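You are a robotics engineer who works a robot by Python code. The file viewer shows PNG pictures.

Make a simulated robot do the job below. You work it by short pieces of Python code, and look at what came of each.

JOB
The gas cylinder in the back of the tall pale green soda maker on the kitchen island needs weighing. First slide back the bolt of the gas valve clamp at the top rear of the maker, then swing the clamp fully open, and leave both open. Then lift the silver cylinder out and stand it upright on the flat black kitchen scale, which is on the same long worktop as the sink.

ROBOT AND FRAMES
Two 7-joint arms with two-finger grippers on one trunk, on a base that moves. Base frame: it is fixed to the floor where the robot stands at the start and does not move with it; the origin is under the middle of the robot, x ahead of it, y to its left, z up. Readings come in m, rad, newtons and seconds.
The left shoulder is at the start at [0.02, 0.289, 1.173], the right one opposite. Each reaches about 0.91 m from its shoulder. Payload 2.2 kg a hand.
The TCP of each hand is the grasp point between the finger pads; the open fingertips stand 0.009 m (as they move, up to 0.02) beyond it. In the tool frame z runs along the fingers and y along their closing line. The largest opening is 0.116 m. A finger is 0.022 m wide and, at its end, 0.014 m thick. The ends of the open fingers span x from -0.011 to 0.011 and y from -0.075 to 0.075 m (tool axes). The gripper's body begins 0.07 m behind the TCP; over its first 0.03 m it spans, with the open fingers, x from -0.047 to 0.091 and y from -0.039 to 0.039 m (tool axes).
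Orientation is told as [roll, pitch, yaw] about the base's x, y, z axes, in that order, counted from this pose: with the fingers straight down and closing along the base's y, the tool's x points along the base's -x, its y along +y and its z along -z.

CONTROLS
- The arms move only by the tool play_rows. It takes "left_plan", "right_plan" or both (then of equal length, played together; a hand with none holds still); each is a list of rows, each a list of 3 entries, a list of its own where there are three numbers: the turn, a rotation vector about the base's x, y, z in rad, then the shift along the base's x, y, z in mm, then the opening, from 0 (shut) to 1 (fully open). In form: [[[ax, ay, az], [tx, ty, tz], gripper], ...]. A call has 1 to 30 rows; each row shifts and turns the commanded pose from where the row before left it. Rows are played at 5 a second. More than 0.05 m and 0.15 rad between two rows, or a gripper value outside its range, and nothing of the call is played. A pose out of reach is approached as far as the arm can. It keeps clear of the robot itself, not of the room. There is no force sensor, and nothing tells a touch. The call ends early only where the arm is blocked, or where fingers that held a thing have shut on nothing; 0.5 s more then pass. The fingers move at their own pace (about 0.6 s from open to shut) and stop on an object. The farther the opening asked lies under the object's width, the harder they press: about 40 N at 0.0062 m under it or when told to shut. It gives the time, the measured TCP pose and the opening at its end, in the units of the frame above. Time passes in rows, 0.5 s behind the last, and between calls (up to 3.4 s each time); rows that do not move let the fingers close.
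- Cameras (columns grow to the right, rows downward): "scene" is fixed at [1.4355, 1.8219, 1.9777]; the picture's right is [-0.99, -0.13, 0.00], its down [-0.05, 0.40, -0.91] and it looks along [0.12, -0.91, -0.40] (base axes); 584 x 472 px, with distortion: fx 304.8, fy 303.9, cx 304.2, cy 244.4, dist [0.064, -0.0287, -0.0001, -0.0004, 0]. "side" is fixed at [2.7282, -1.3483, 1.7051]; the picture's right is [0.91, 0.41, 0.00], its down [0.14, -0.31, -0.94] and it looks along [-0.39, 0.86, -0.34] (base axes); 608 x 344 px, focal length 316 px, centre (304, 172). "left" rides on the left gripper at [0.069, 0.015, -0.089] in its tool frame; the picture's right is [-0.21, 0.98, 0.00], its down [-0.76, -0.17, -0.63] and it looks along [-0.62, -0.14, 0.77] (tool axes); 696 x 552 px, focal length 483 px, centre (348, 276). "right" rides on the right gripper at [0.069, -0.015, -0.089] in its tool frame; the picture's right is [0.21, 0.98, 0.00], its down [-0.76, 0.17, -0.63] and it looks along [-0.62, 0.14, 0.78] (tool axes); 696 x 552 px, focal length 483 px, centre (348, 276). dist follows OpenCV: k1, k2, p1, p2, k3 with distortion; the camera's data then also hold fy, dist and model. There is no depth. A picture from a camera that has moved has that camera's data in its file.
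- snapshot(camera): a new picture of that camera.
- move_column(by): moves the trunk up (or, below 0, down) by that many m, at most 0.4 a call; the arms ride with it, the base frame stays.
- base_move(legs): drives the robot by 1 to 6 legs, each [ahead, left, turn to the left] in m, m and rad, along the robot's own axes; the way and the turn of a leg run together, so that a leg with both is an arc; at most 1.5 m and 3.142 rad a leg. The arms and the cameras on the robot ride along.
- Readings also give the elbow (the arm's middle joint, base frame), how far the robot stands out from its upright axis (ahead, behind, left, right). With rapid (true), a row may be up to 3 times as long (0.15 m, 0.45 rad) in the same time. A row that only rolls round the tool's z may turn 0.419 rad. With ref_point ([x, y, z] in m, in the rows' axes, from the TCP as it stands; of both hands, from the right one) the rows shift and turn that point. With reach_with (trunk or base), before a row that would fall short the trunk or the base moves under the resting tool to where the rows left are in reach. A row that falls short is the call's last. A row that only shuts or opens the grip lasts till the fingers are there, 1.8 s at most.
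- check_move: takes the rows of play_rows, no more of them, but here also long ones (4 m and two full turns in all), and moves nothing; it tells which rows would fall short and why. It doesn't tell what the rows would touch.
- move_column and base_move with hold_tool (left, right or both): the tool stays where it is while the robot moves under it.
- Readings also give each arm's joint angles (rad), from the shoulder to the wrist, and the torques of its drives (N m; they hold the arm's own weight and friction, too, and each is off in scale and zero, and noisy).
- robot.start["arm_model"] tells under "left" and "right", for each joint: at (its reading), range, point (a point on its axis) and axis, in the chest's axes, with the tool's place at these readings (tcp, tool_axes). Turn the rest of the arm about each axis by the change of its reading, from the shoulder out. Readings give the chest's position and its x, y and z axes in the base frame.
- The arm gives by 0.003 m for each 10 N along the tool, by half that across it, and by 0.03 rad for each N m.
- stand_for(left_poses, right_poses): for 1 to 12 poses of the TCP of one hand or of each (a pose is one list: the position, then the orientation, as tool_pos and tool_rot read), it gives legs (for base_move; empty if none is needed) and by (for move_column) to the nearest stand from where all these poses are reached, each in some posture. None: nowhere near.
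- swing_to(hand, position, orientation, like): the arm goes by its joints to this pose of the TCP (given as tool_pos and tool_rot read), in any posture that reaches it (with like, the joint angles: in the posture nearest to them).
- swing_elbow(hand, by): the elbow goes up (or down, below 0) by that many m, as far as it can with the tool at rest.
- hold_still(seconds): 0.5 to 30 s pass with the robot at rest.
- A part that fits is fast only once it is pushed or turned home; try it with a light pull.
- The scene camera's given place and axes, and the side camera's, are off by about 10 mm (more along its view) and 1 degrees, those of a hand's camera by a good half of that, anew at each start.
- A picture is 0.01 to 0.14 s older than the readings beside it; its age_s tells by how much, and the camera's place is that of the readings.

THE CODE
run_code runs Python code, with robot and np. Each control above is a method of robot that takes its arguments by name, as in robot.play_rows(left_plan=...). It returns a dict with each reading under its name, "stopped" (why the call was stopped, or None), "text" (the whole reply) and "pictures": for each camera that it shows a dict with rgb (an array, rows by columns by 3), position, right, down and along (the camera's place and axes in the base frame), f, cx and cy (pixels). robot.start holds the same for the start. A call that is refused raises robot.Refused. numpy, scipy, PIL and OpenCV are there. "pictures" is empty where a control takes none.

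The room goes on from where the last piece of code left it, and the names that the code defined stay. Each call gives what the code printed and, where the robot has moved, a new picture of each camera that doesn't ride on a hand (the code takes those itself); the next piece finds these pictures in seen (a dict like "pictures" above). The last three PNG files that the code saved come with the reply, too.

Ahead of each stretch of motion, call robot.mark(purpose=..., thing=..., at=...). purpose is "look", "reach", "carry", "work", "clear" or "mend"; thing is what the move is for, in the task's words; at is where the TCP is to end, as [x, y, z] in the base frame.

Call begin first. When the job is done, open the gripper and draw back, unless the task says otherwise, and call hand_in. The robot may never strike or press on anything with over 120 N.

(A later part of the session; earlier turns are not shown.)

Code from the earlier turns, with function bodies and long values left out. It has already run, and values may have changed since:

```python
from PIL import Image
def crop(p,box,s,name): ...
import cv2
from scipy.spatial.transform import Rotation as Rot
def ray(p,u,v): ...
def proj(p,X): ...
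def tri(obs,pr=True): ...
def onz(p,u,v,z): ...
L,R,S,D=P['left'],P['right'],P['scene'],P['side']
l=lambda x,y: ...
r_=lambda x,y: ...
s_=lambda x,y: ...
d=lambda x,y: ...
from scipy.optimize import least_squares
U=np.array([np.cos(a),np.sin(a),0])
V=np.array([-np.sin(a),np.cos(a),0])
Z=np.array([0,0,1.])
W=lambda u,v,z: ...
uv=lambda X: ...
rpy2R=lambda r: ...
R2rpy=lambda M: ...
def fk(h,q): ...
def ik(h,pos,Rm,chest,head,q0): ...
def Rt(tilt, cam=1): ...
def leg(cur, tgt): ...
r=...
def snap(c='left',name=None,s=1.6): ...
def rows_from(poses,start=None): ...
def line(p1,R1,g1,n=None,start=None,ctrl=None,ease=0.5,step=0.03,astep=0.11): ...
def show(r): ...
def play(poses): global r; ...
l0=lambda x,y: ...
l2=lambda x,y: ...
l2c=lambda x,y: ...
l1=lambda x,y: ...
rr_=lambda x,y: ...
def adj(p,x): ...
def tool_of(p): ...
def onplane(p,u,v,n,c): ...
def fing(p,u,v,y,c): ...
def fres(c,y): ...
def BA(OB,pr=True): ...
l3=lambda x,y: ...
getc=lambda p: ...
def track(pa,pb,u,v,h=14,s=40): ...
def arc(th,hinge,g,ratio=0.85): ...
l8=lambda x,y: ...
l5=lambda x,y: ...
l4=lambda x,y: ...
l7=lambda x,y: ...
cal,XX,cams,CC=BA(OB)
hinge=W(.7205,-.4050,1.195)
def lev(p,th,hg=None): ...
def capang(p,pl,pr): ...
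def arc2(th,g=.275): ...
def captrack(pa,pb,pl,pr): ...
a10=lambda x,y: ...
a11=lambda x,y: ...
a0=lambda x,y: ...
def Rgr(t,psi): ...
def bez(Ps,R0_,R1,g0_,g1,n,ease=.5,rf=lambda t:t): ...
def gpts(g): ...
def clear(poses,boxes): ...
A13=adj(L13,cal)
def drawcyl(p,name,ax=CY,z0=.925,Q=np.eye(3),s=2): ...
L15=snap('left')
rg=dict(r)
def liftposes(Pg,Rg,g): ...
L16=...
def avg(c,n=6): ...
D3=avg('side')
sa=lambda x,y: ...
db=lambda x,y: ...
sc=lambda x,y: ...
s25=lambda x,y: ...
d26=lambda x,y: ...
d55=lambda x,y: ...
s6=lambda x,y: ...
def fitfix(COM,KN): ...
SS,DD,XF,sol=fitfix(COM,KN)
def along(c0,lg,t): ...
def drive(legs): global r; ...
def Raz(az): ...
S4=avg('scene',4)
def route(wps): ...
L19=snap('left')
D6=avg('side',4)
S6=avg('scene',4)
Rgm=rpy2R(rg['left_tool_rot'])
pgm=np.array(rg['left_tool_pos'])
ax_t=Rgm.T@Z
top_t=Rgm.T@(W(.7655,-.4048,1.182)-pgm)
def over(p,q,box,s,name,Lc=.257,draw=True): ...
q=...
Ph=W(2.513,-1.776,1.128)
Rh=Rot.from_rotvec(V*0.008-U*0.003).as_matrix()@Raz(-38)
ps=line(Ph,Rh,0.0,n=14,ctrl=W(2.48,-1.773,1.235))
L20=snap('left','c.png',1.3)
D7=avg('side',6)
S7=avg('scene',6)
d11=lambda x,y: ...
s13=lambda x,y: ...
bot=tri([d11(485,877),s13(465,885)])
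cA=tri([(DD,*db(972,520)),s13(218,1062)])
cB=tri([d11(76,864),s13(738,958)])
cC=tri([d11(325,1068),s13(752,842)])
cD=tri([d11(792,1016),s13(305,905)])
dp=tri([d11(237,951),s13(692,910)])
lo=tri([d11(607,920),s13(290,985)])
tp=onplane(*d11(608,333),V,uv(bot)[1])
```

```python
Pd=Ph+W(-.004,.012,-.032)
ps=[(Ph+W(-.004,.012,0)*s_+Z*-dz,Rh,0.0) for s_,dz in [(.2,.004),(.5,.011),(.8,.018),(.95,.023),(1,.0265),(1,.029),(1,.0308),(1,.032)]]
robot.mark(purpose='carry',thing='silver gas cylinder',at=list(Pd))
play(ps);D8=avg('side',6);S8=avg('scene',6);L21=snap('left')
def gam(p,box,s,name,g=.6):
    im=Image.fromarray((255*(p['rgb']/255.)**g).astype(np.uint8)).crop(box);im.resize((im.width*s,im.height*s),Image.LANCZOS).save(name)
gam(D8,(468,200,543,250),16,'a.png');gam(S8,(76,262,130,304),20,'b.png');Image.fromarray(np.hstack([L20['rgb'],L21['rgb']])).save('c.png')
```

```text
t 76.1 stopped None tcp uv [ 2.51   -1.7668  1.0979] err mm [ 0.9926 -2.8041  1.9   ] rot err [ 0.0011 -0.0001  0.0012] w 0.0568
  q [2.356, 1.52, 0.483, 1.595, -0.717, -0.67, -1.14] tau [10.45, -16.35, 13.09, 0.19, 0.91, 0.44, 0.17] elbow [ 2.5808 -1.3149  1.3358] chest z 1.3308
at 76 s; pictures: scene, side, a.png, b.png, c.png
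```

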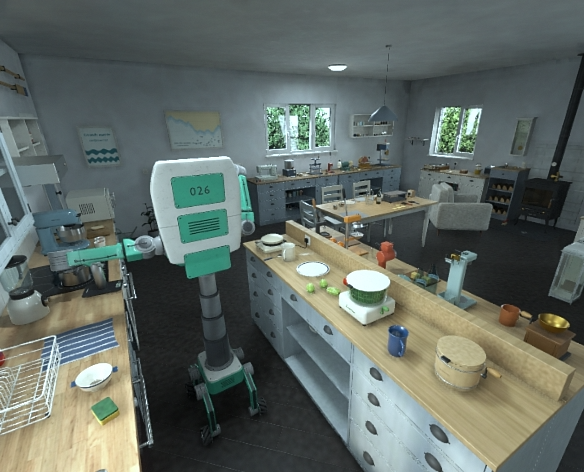

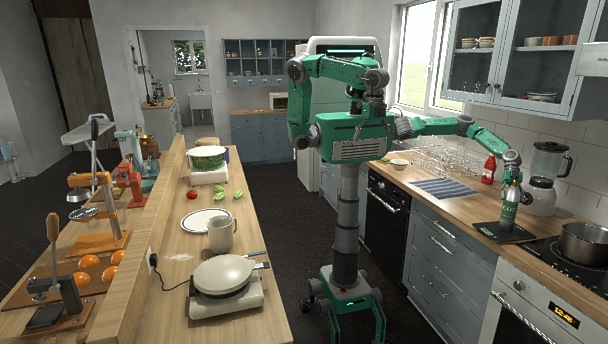

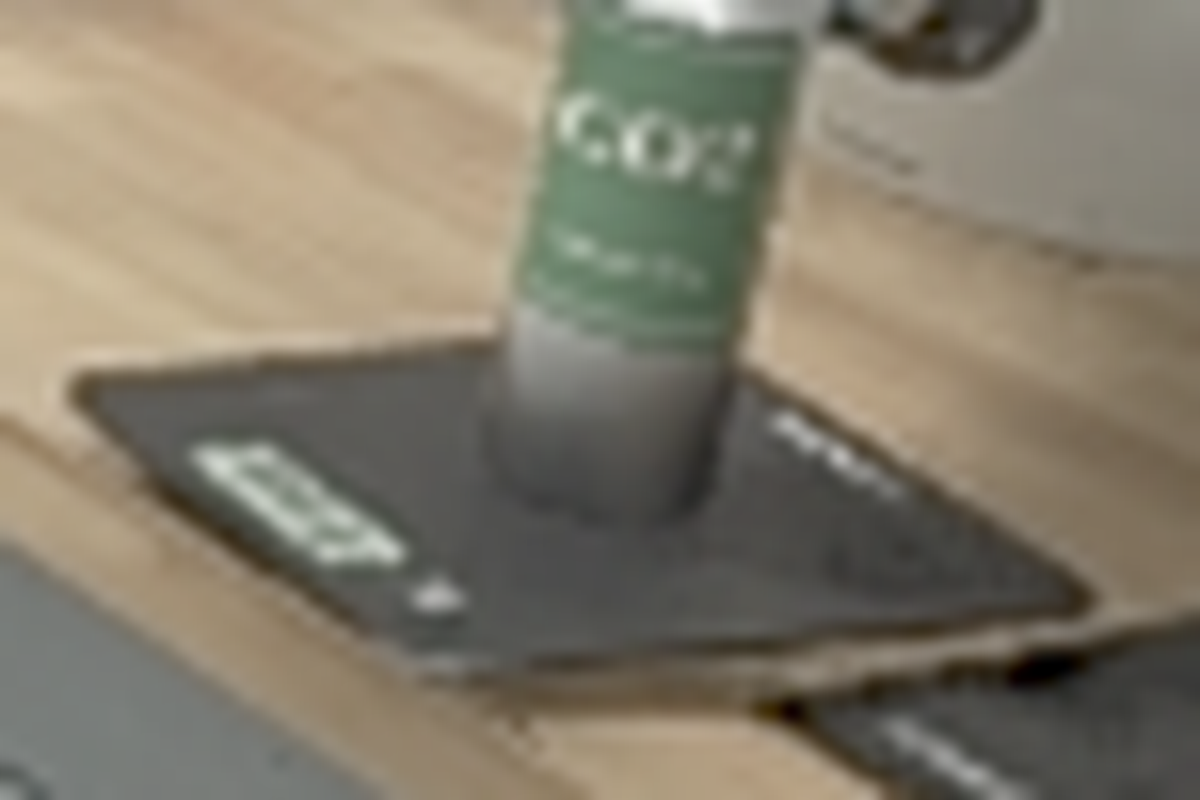

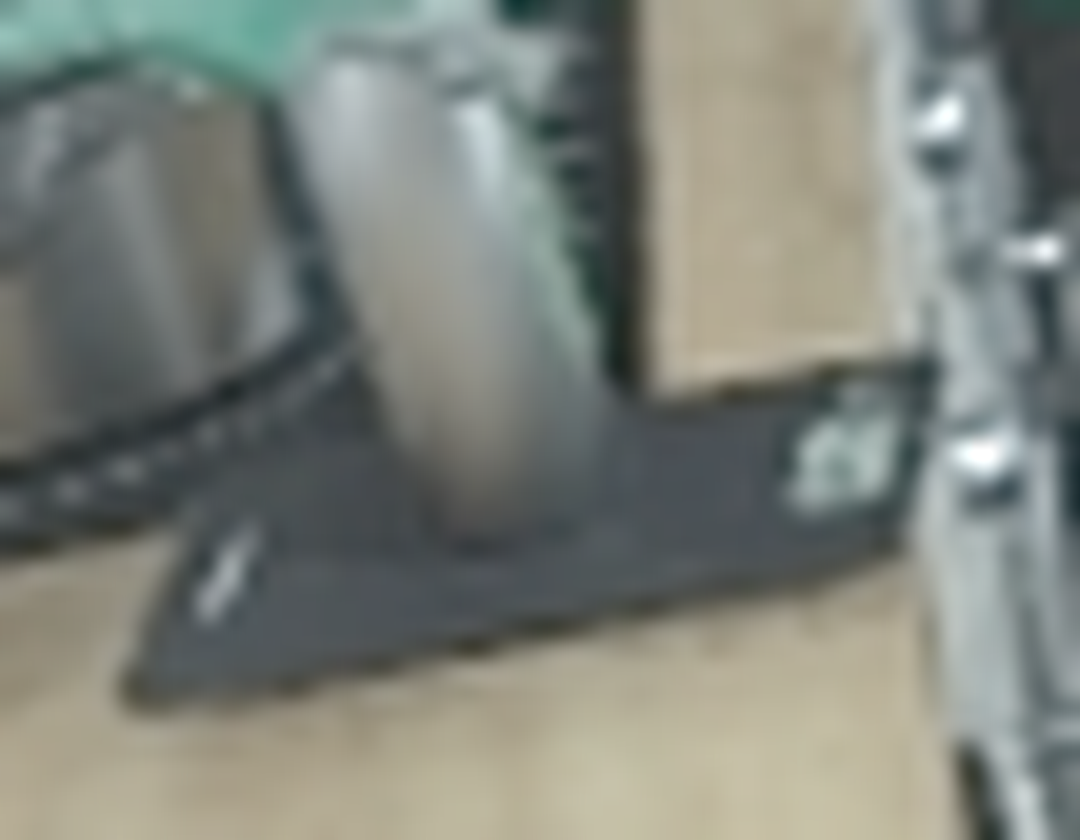

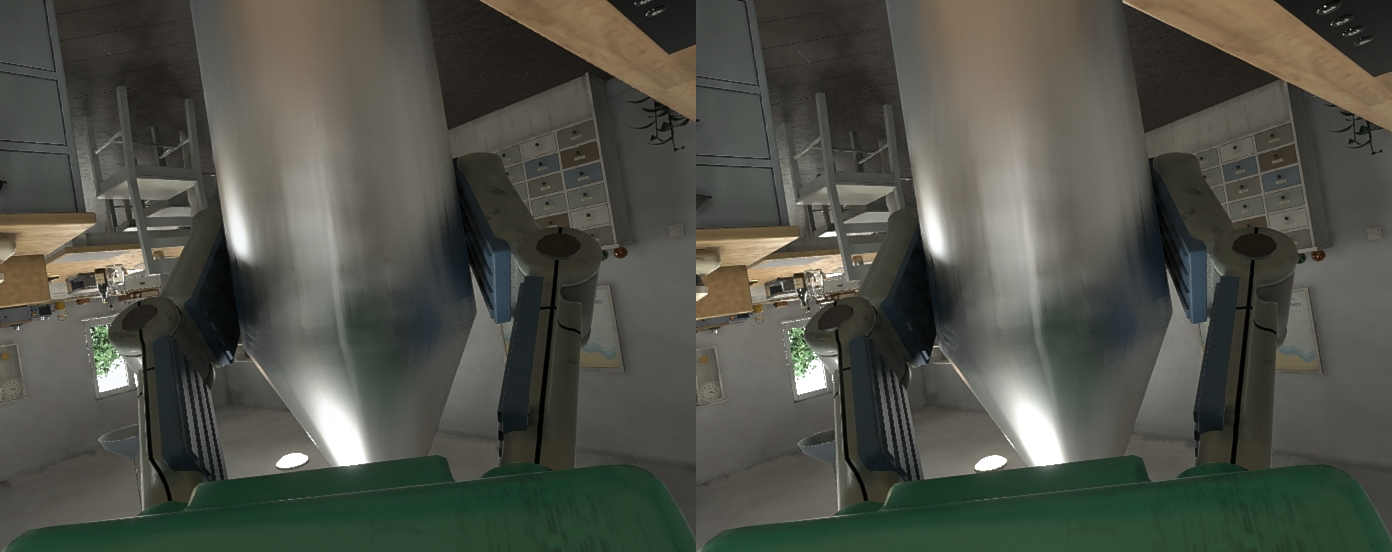

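```python
Pe=Pd-0.001*Z
rel=[(Pe,Rh,0.0),(Pe,Rh,0.56),(Pe,Rh,0.85)]
End=W(2.535,-1.63,1.165)
out=line(End,Rh,0.9,n=7,start=(Pe,Rh,.85),ctrl=Pe-0.095*Rh[:,2]-0.02*Z)
dm=[]
for p_,R_,g_ in out:
    X=gpts(g_)@R_.T+p_;dm.append(np.linalg.norm((X-Pd)[:,:2],axis=1)[X[:,2]<1.125].min()-.029 if (X[:,2]<1.125).any() else 1)
    print(uv(p_),round(dm[-1],3),'wrist',uv(p_-.207*R_[:,2]),'blender',round(np.linalg.norm((p_-.207*R_[:,2]-XF['lid'])[:2]),3))
c=robot.check_move(left_plan=rows_from(rel+out))['text'];print(c)
if c.startswith('every row') and min(dm)>.01:
    robot.mark(purpose='clear',thing='silver gas cylinder',at=list(End))
    play(rel+out);D9=avg('side',6);S9=avg('scene',6);L22=snap('left','c.png',1.4)
    crop(D9,(440,110,590,260),7,'a.png')
    def cr(p,b,s):
        im=Image.fromarray(p['rgb']).crop(b);return np.array(im.resize((im.width*s,im.height*s),Image.LANCZOS))
    Image.fromarray(np.vstack([np.hstack([cr(S4,(432,240,482,290),11),cr(S9,(432,240,482,290),11)]),np.hstack([cr(D3,(108,115,158,165),11),cr(D9,(108,115,158,165),11)])])).save('b.png')
```

```text
[ 2.5173 -1.7524  1.1029] 0.019 wrist [ 2.616  -1.6271  1.2348] blender 0.222
[ 2.5271 -1.735   1.114 ] 0.018 wrist [ 2.6258 -1.6097  1.2459] blender 0.216
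[ 2.5353 -1.7135  1.1265] 0.023 wrist [ 2.634  -1.5881  1.2584] blender 0.215
[ 2.5399 -1.6897  1.1389] 0.046 wrist [ 2.6386 -1.5643  1.2708] blender 0.221
[ 2.5406 -1.6659  1.1501] 0.18 wrist [ 2.6392 -1.5405  1.282 ] blender 0.232
[ 2.5382 -1.645   1.159 ] 1 wrist [ 2.6369 -1.5196  1.2909] blender 0.246
[ 2.535 -1.63   1.165] 1 wrist [ 2.6337 -1.5046  1.2969] blender 0.258
every row is in reach
t 80.3 stopped None tcp uv [ 2.5357 -1.6308  1.1659] err mm [ 0.6621 -0.7847  0.9   ] rot err [ 0.0067 -0.006   0.0008] w 0.1039
  q [2.302, 2.019, 1.063, 1.854, -1.18, -1.199, -0.846] tau [3.5, -15.2, 10.55, 2.82, 0.79, 0.81, 0.06] elbow [ 2.5547 -1.1836  1.2312] chest z 1.3288
at 80 s; pictures: scene, side, c.png, a.png, b.png
```

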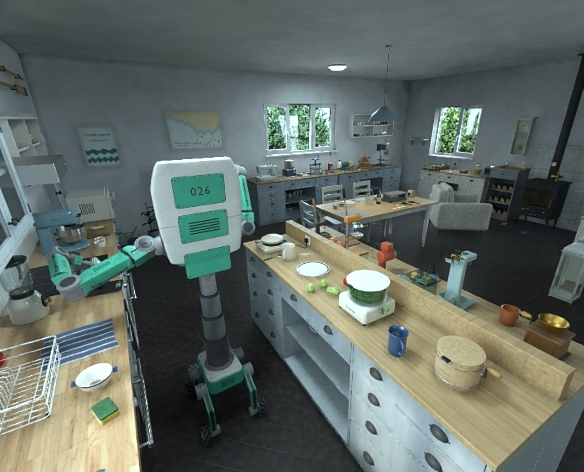

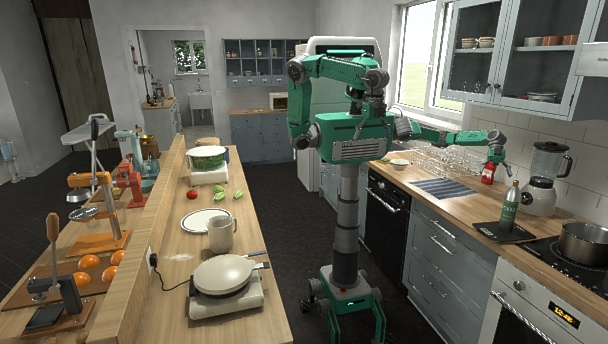

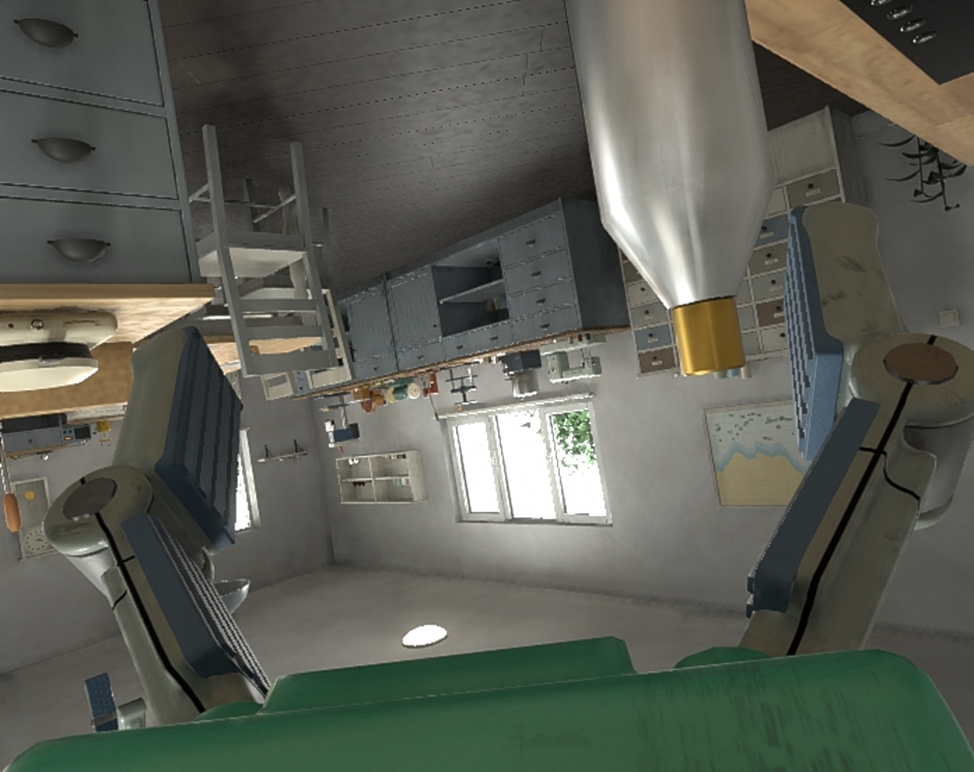

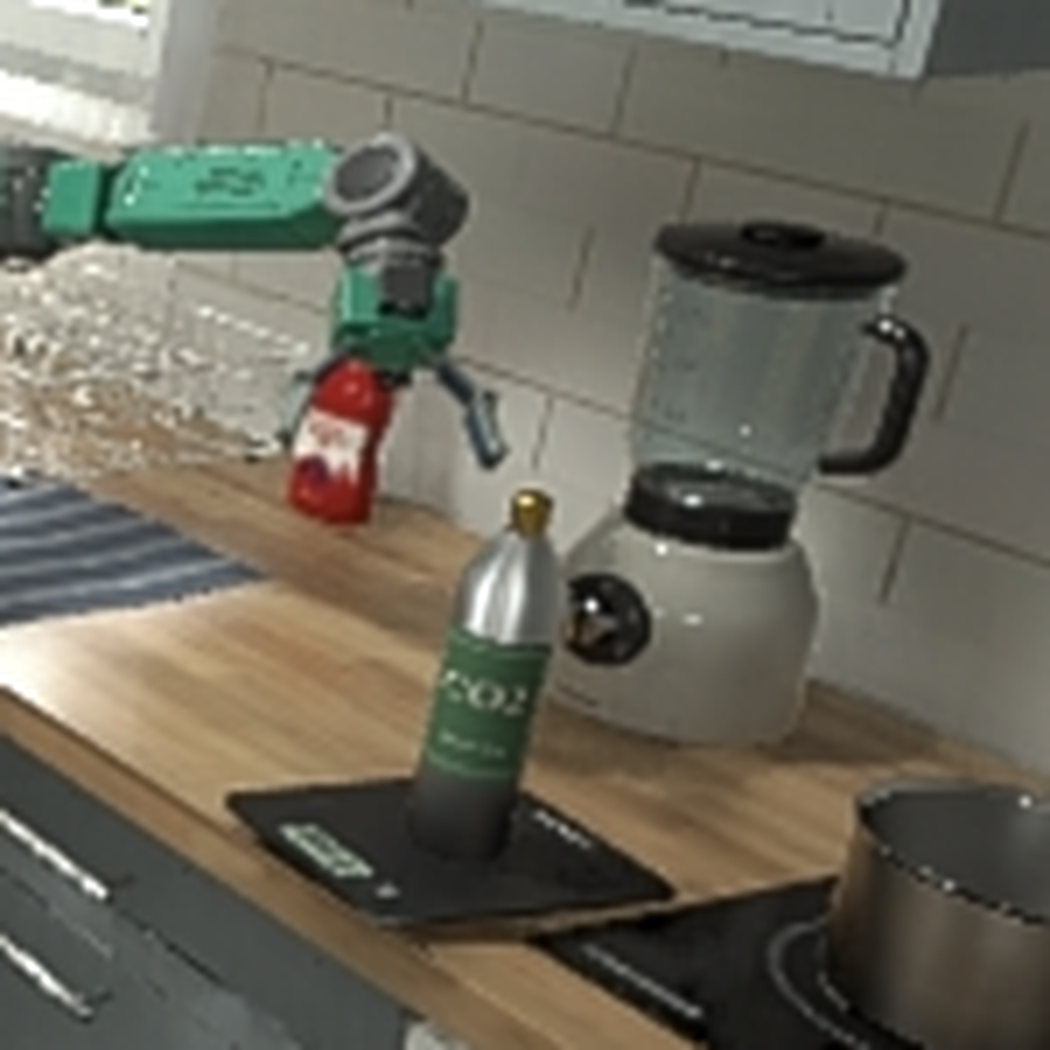

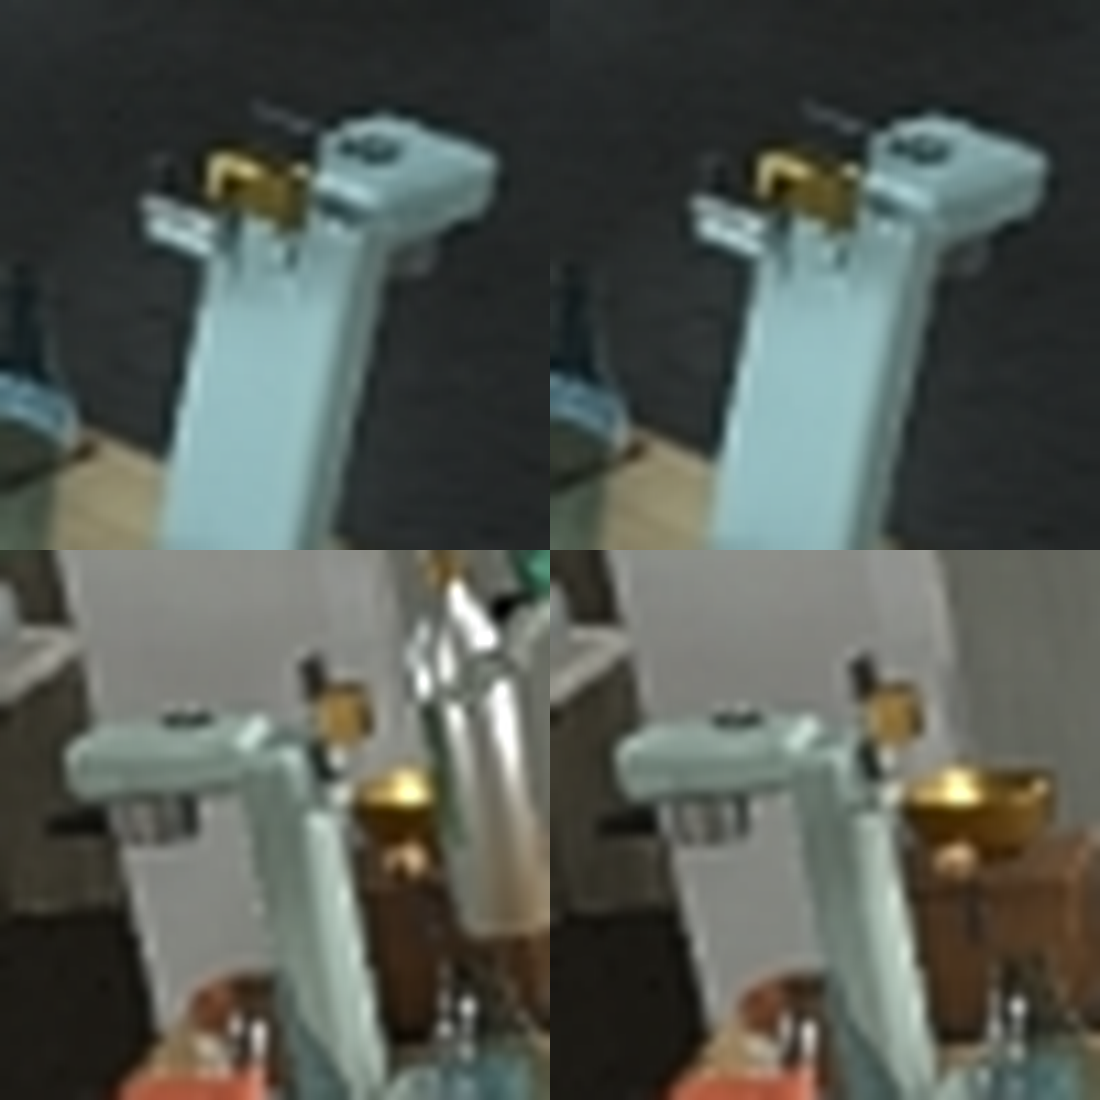

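```python
A16=adj(L16,cal)
X=tri([(A13,853/2,573/2),(A16,905/1.6,275/1.6)]);print('cap corner before/after lift',uv(X))
print('bolt tip',uv(onplane(A16,872/1.6,237/1.6,U,.7374)))
def dif(a_,b_):
    a_=cv2.GaussianBlur(a_,(3,3),0).astype(float);b2=cv2.GaussianBlur(b_,(3,3),0).astype(float);m=np.abs(a_-b2).max(2)>30;o=b_.copy();o[m]=[255,0,255];return Image.fromarray(o).resize((o.shape[1]*2,o.shape[0]*2))
dif(S['rgb'],S9['rgb']).save('a.png');dif(D['rgb'],D9['rgb']).save('b.png')
```

```text
[0.8503 0.15   1.2238] [array([-3.5,  4.5]), array([ 5. , -3.7])]
cap corner before/after lift [ 0.7522 -0.4238  1.2238]
bolt tip [ 0.7374 -0.4253  1.2113]
at 80 s; pictures: a.png, b.png
```

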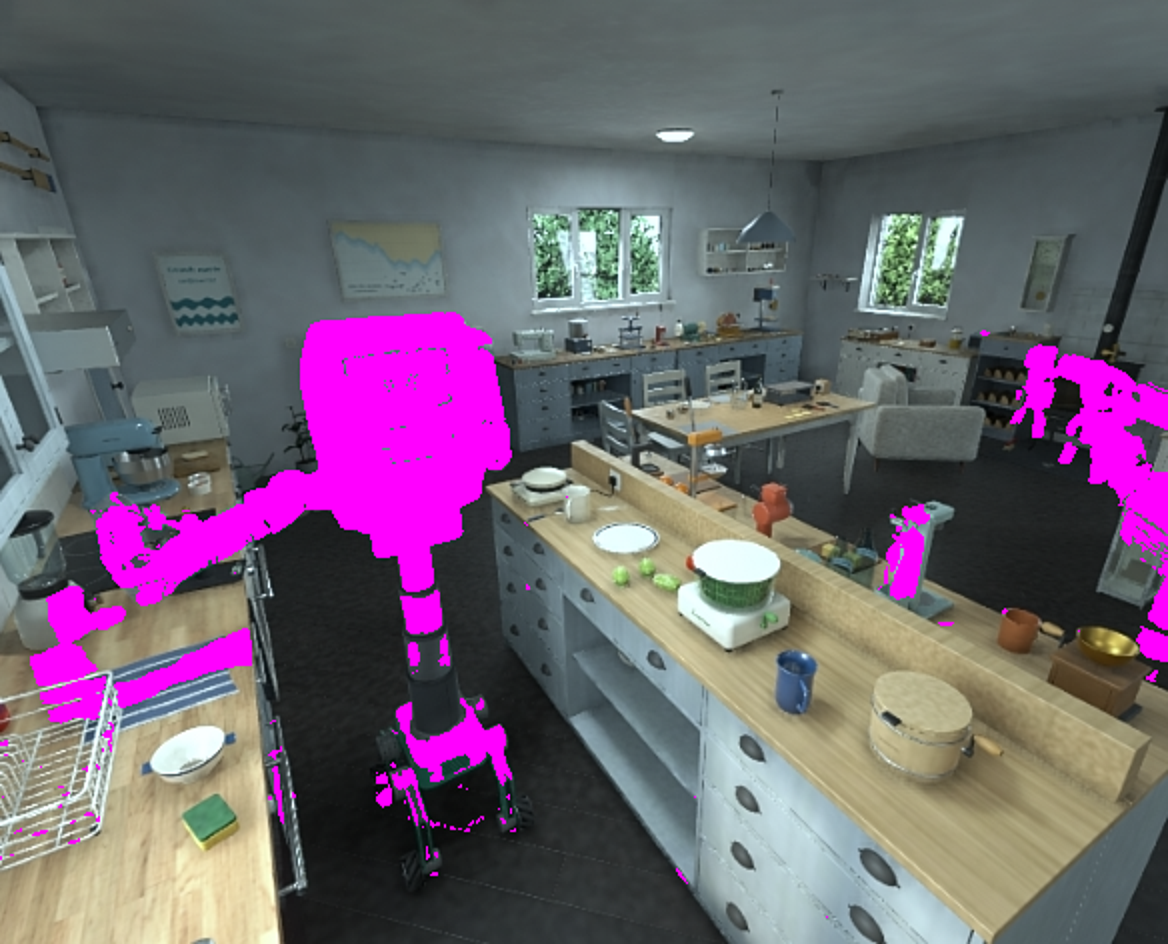

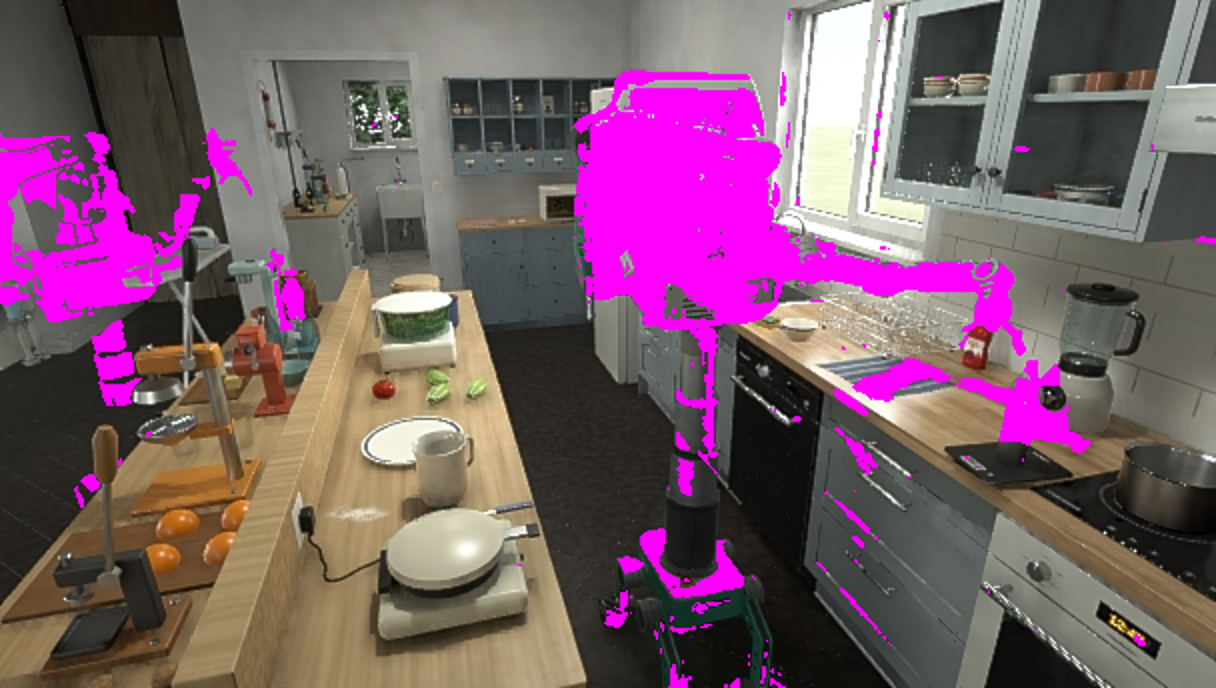

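```python
crop(L16,(440,85,650,245),6,'a.png')
refs=[(W(.7376,-.426,1.2083),(872,237)),(W(.7376,-.4665,1.2083),(1005,222)),(W(.737,-.462,1.1995),(983,193)),(W(.7331,-.4615,1.2324),(990,314))]
s_=least_squares(lambda x:np.r_[np.concatenate([proj(adj(A16,np.r_[0,0,0,x]),X)-np.array(px)/1.6 for X,px in refs]),x/.004],np.zeros(3),x_scale=.001);print(s_.x,np.round(s_.fun,1))
q16=adj(A16,np.r_[0,0,0,s_.x]);c_=W(.7484,-.4246,1.171)
for th in (76,78,80,82,84):
    X=hinge+Rot.from_rotvec(-V*np.radians(th)).apply(c_-hinge);print(th,'after',np.round(proj(q16,X)*1.6),'seen (905,275) | before',np.round(proj(A13,X)*2),'seen (853,573)')
```

```text
[-0.0001 -0.0029 -0.0005] [ 0.4 -0.  -0.8 -0.1 -0.5 -0.4  0.9  0.5 -0.  -0.7 -0.1]
76 after [905. 253.] seen (905,275) | before [842. 561.] seen (853,573)
78 after [904. 258.] seen (905,275) | before [843. 567.] seen (853,573)
80 after [903. 263.] seen (905,275) | before [844. 574.] seen (853,573)
82 after [901. 268.] seen (905,275) | before [844. 580.] seen (853,573)
84 after [900. 272.] seen (905,275) | before [845. 587.] seen (853,573)
at 80 s; pictures: a.png
```

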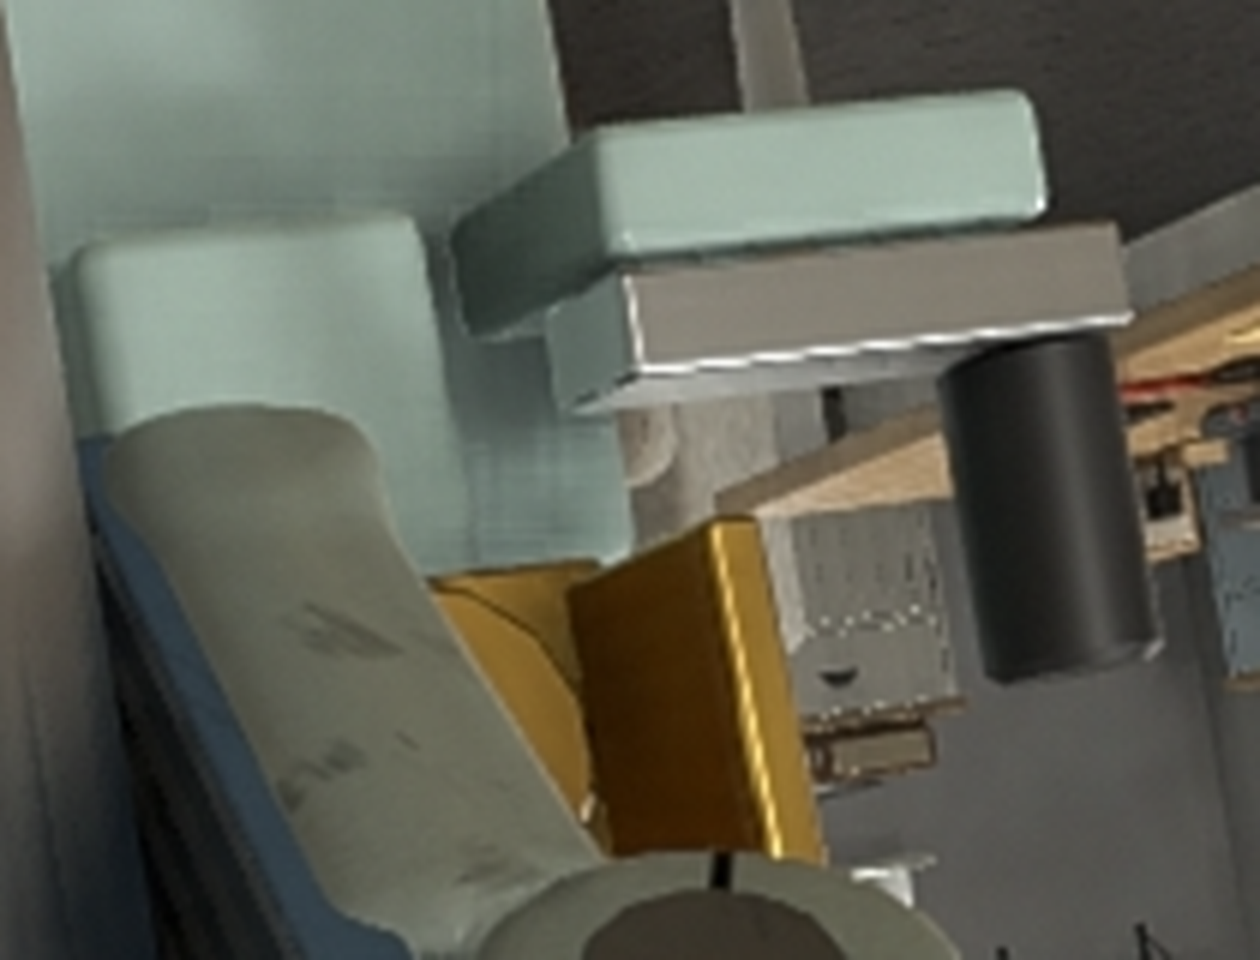

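Request:
hand_in()

```text
Handed in.
```

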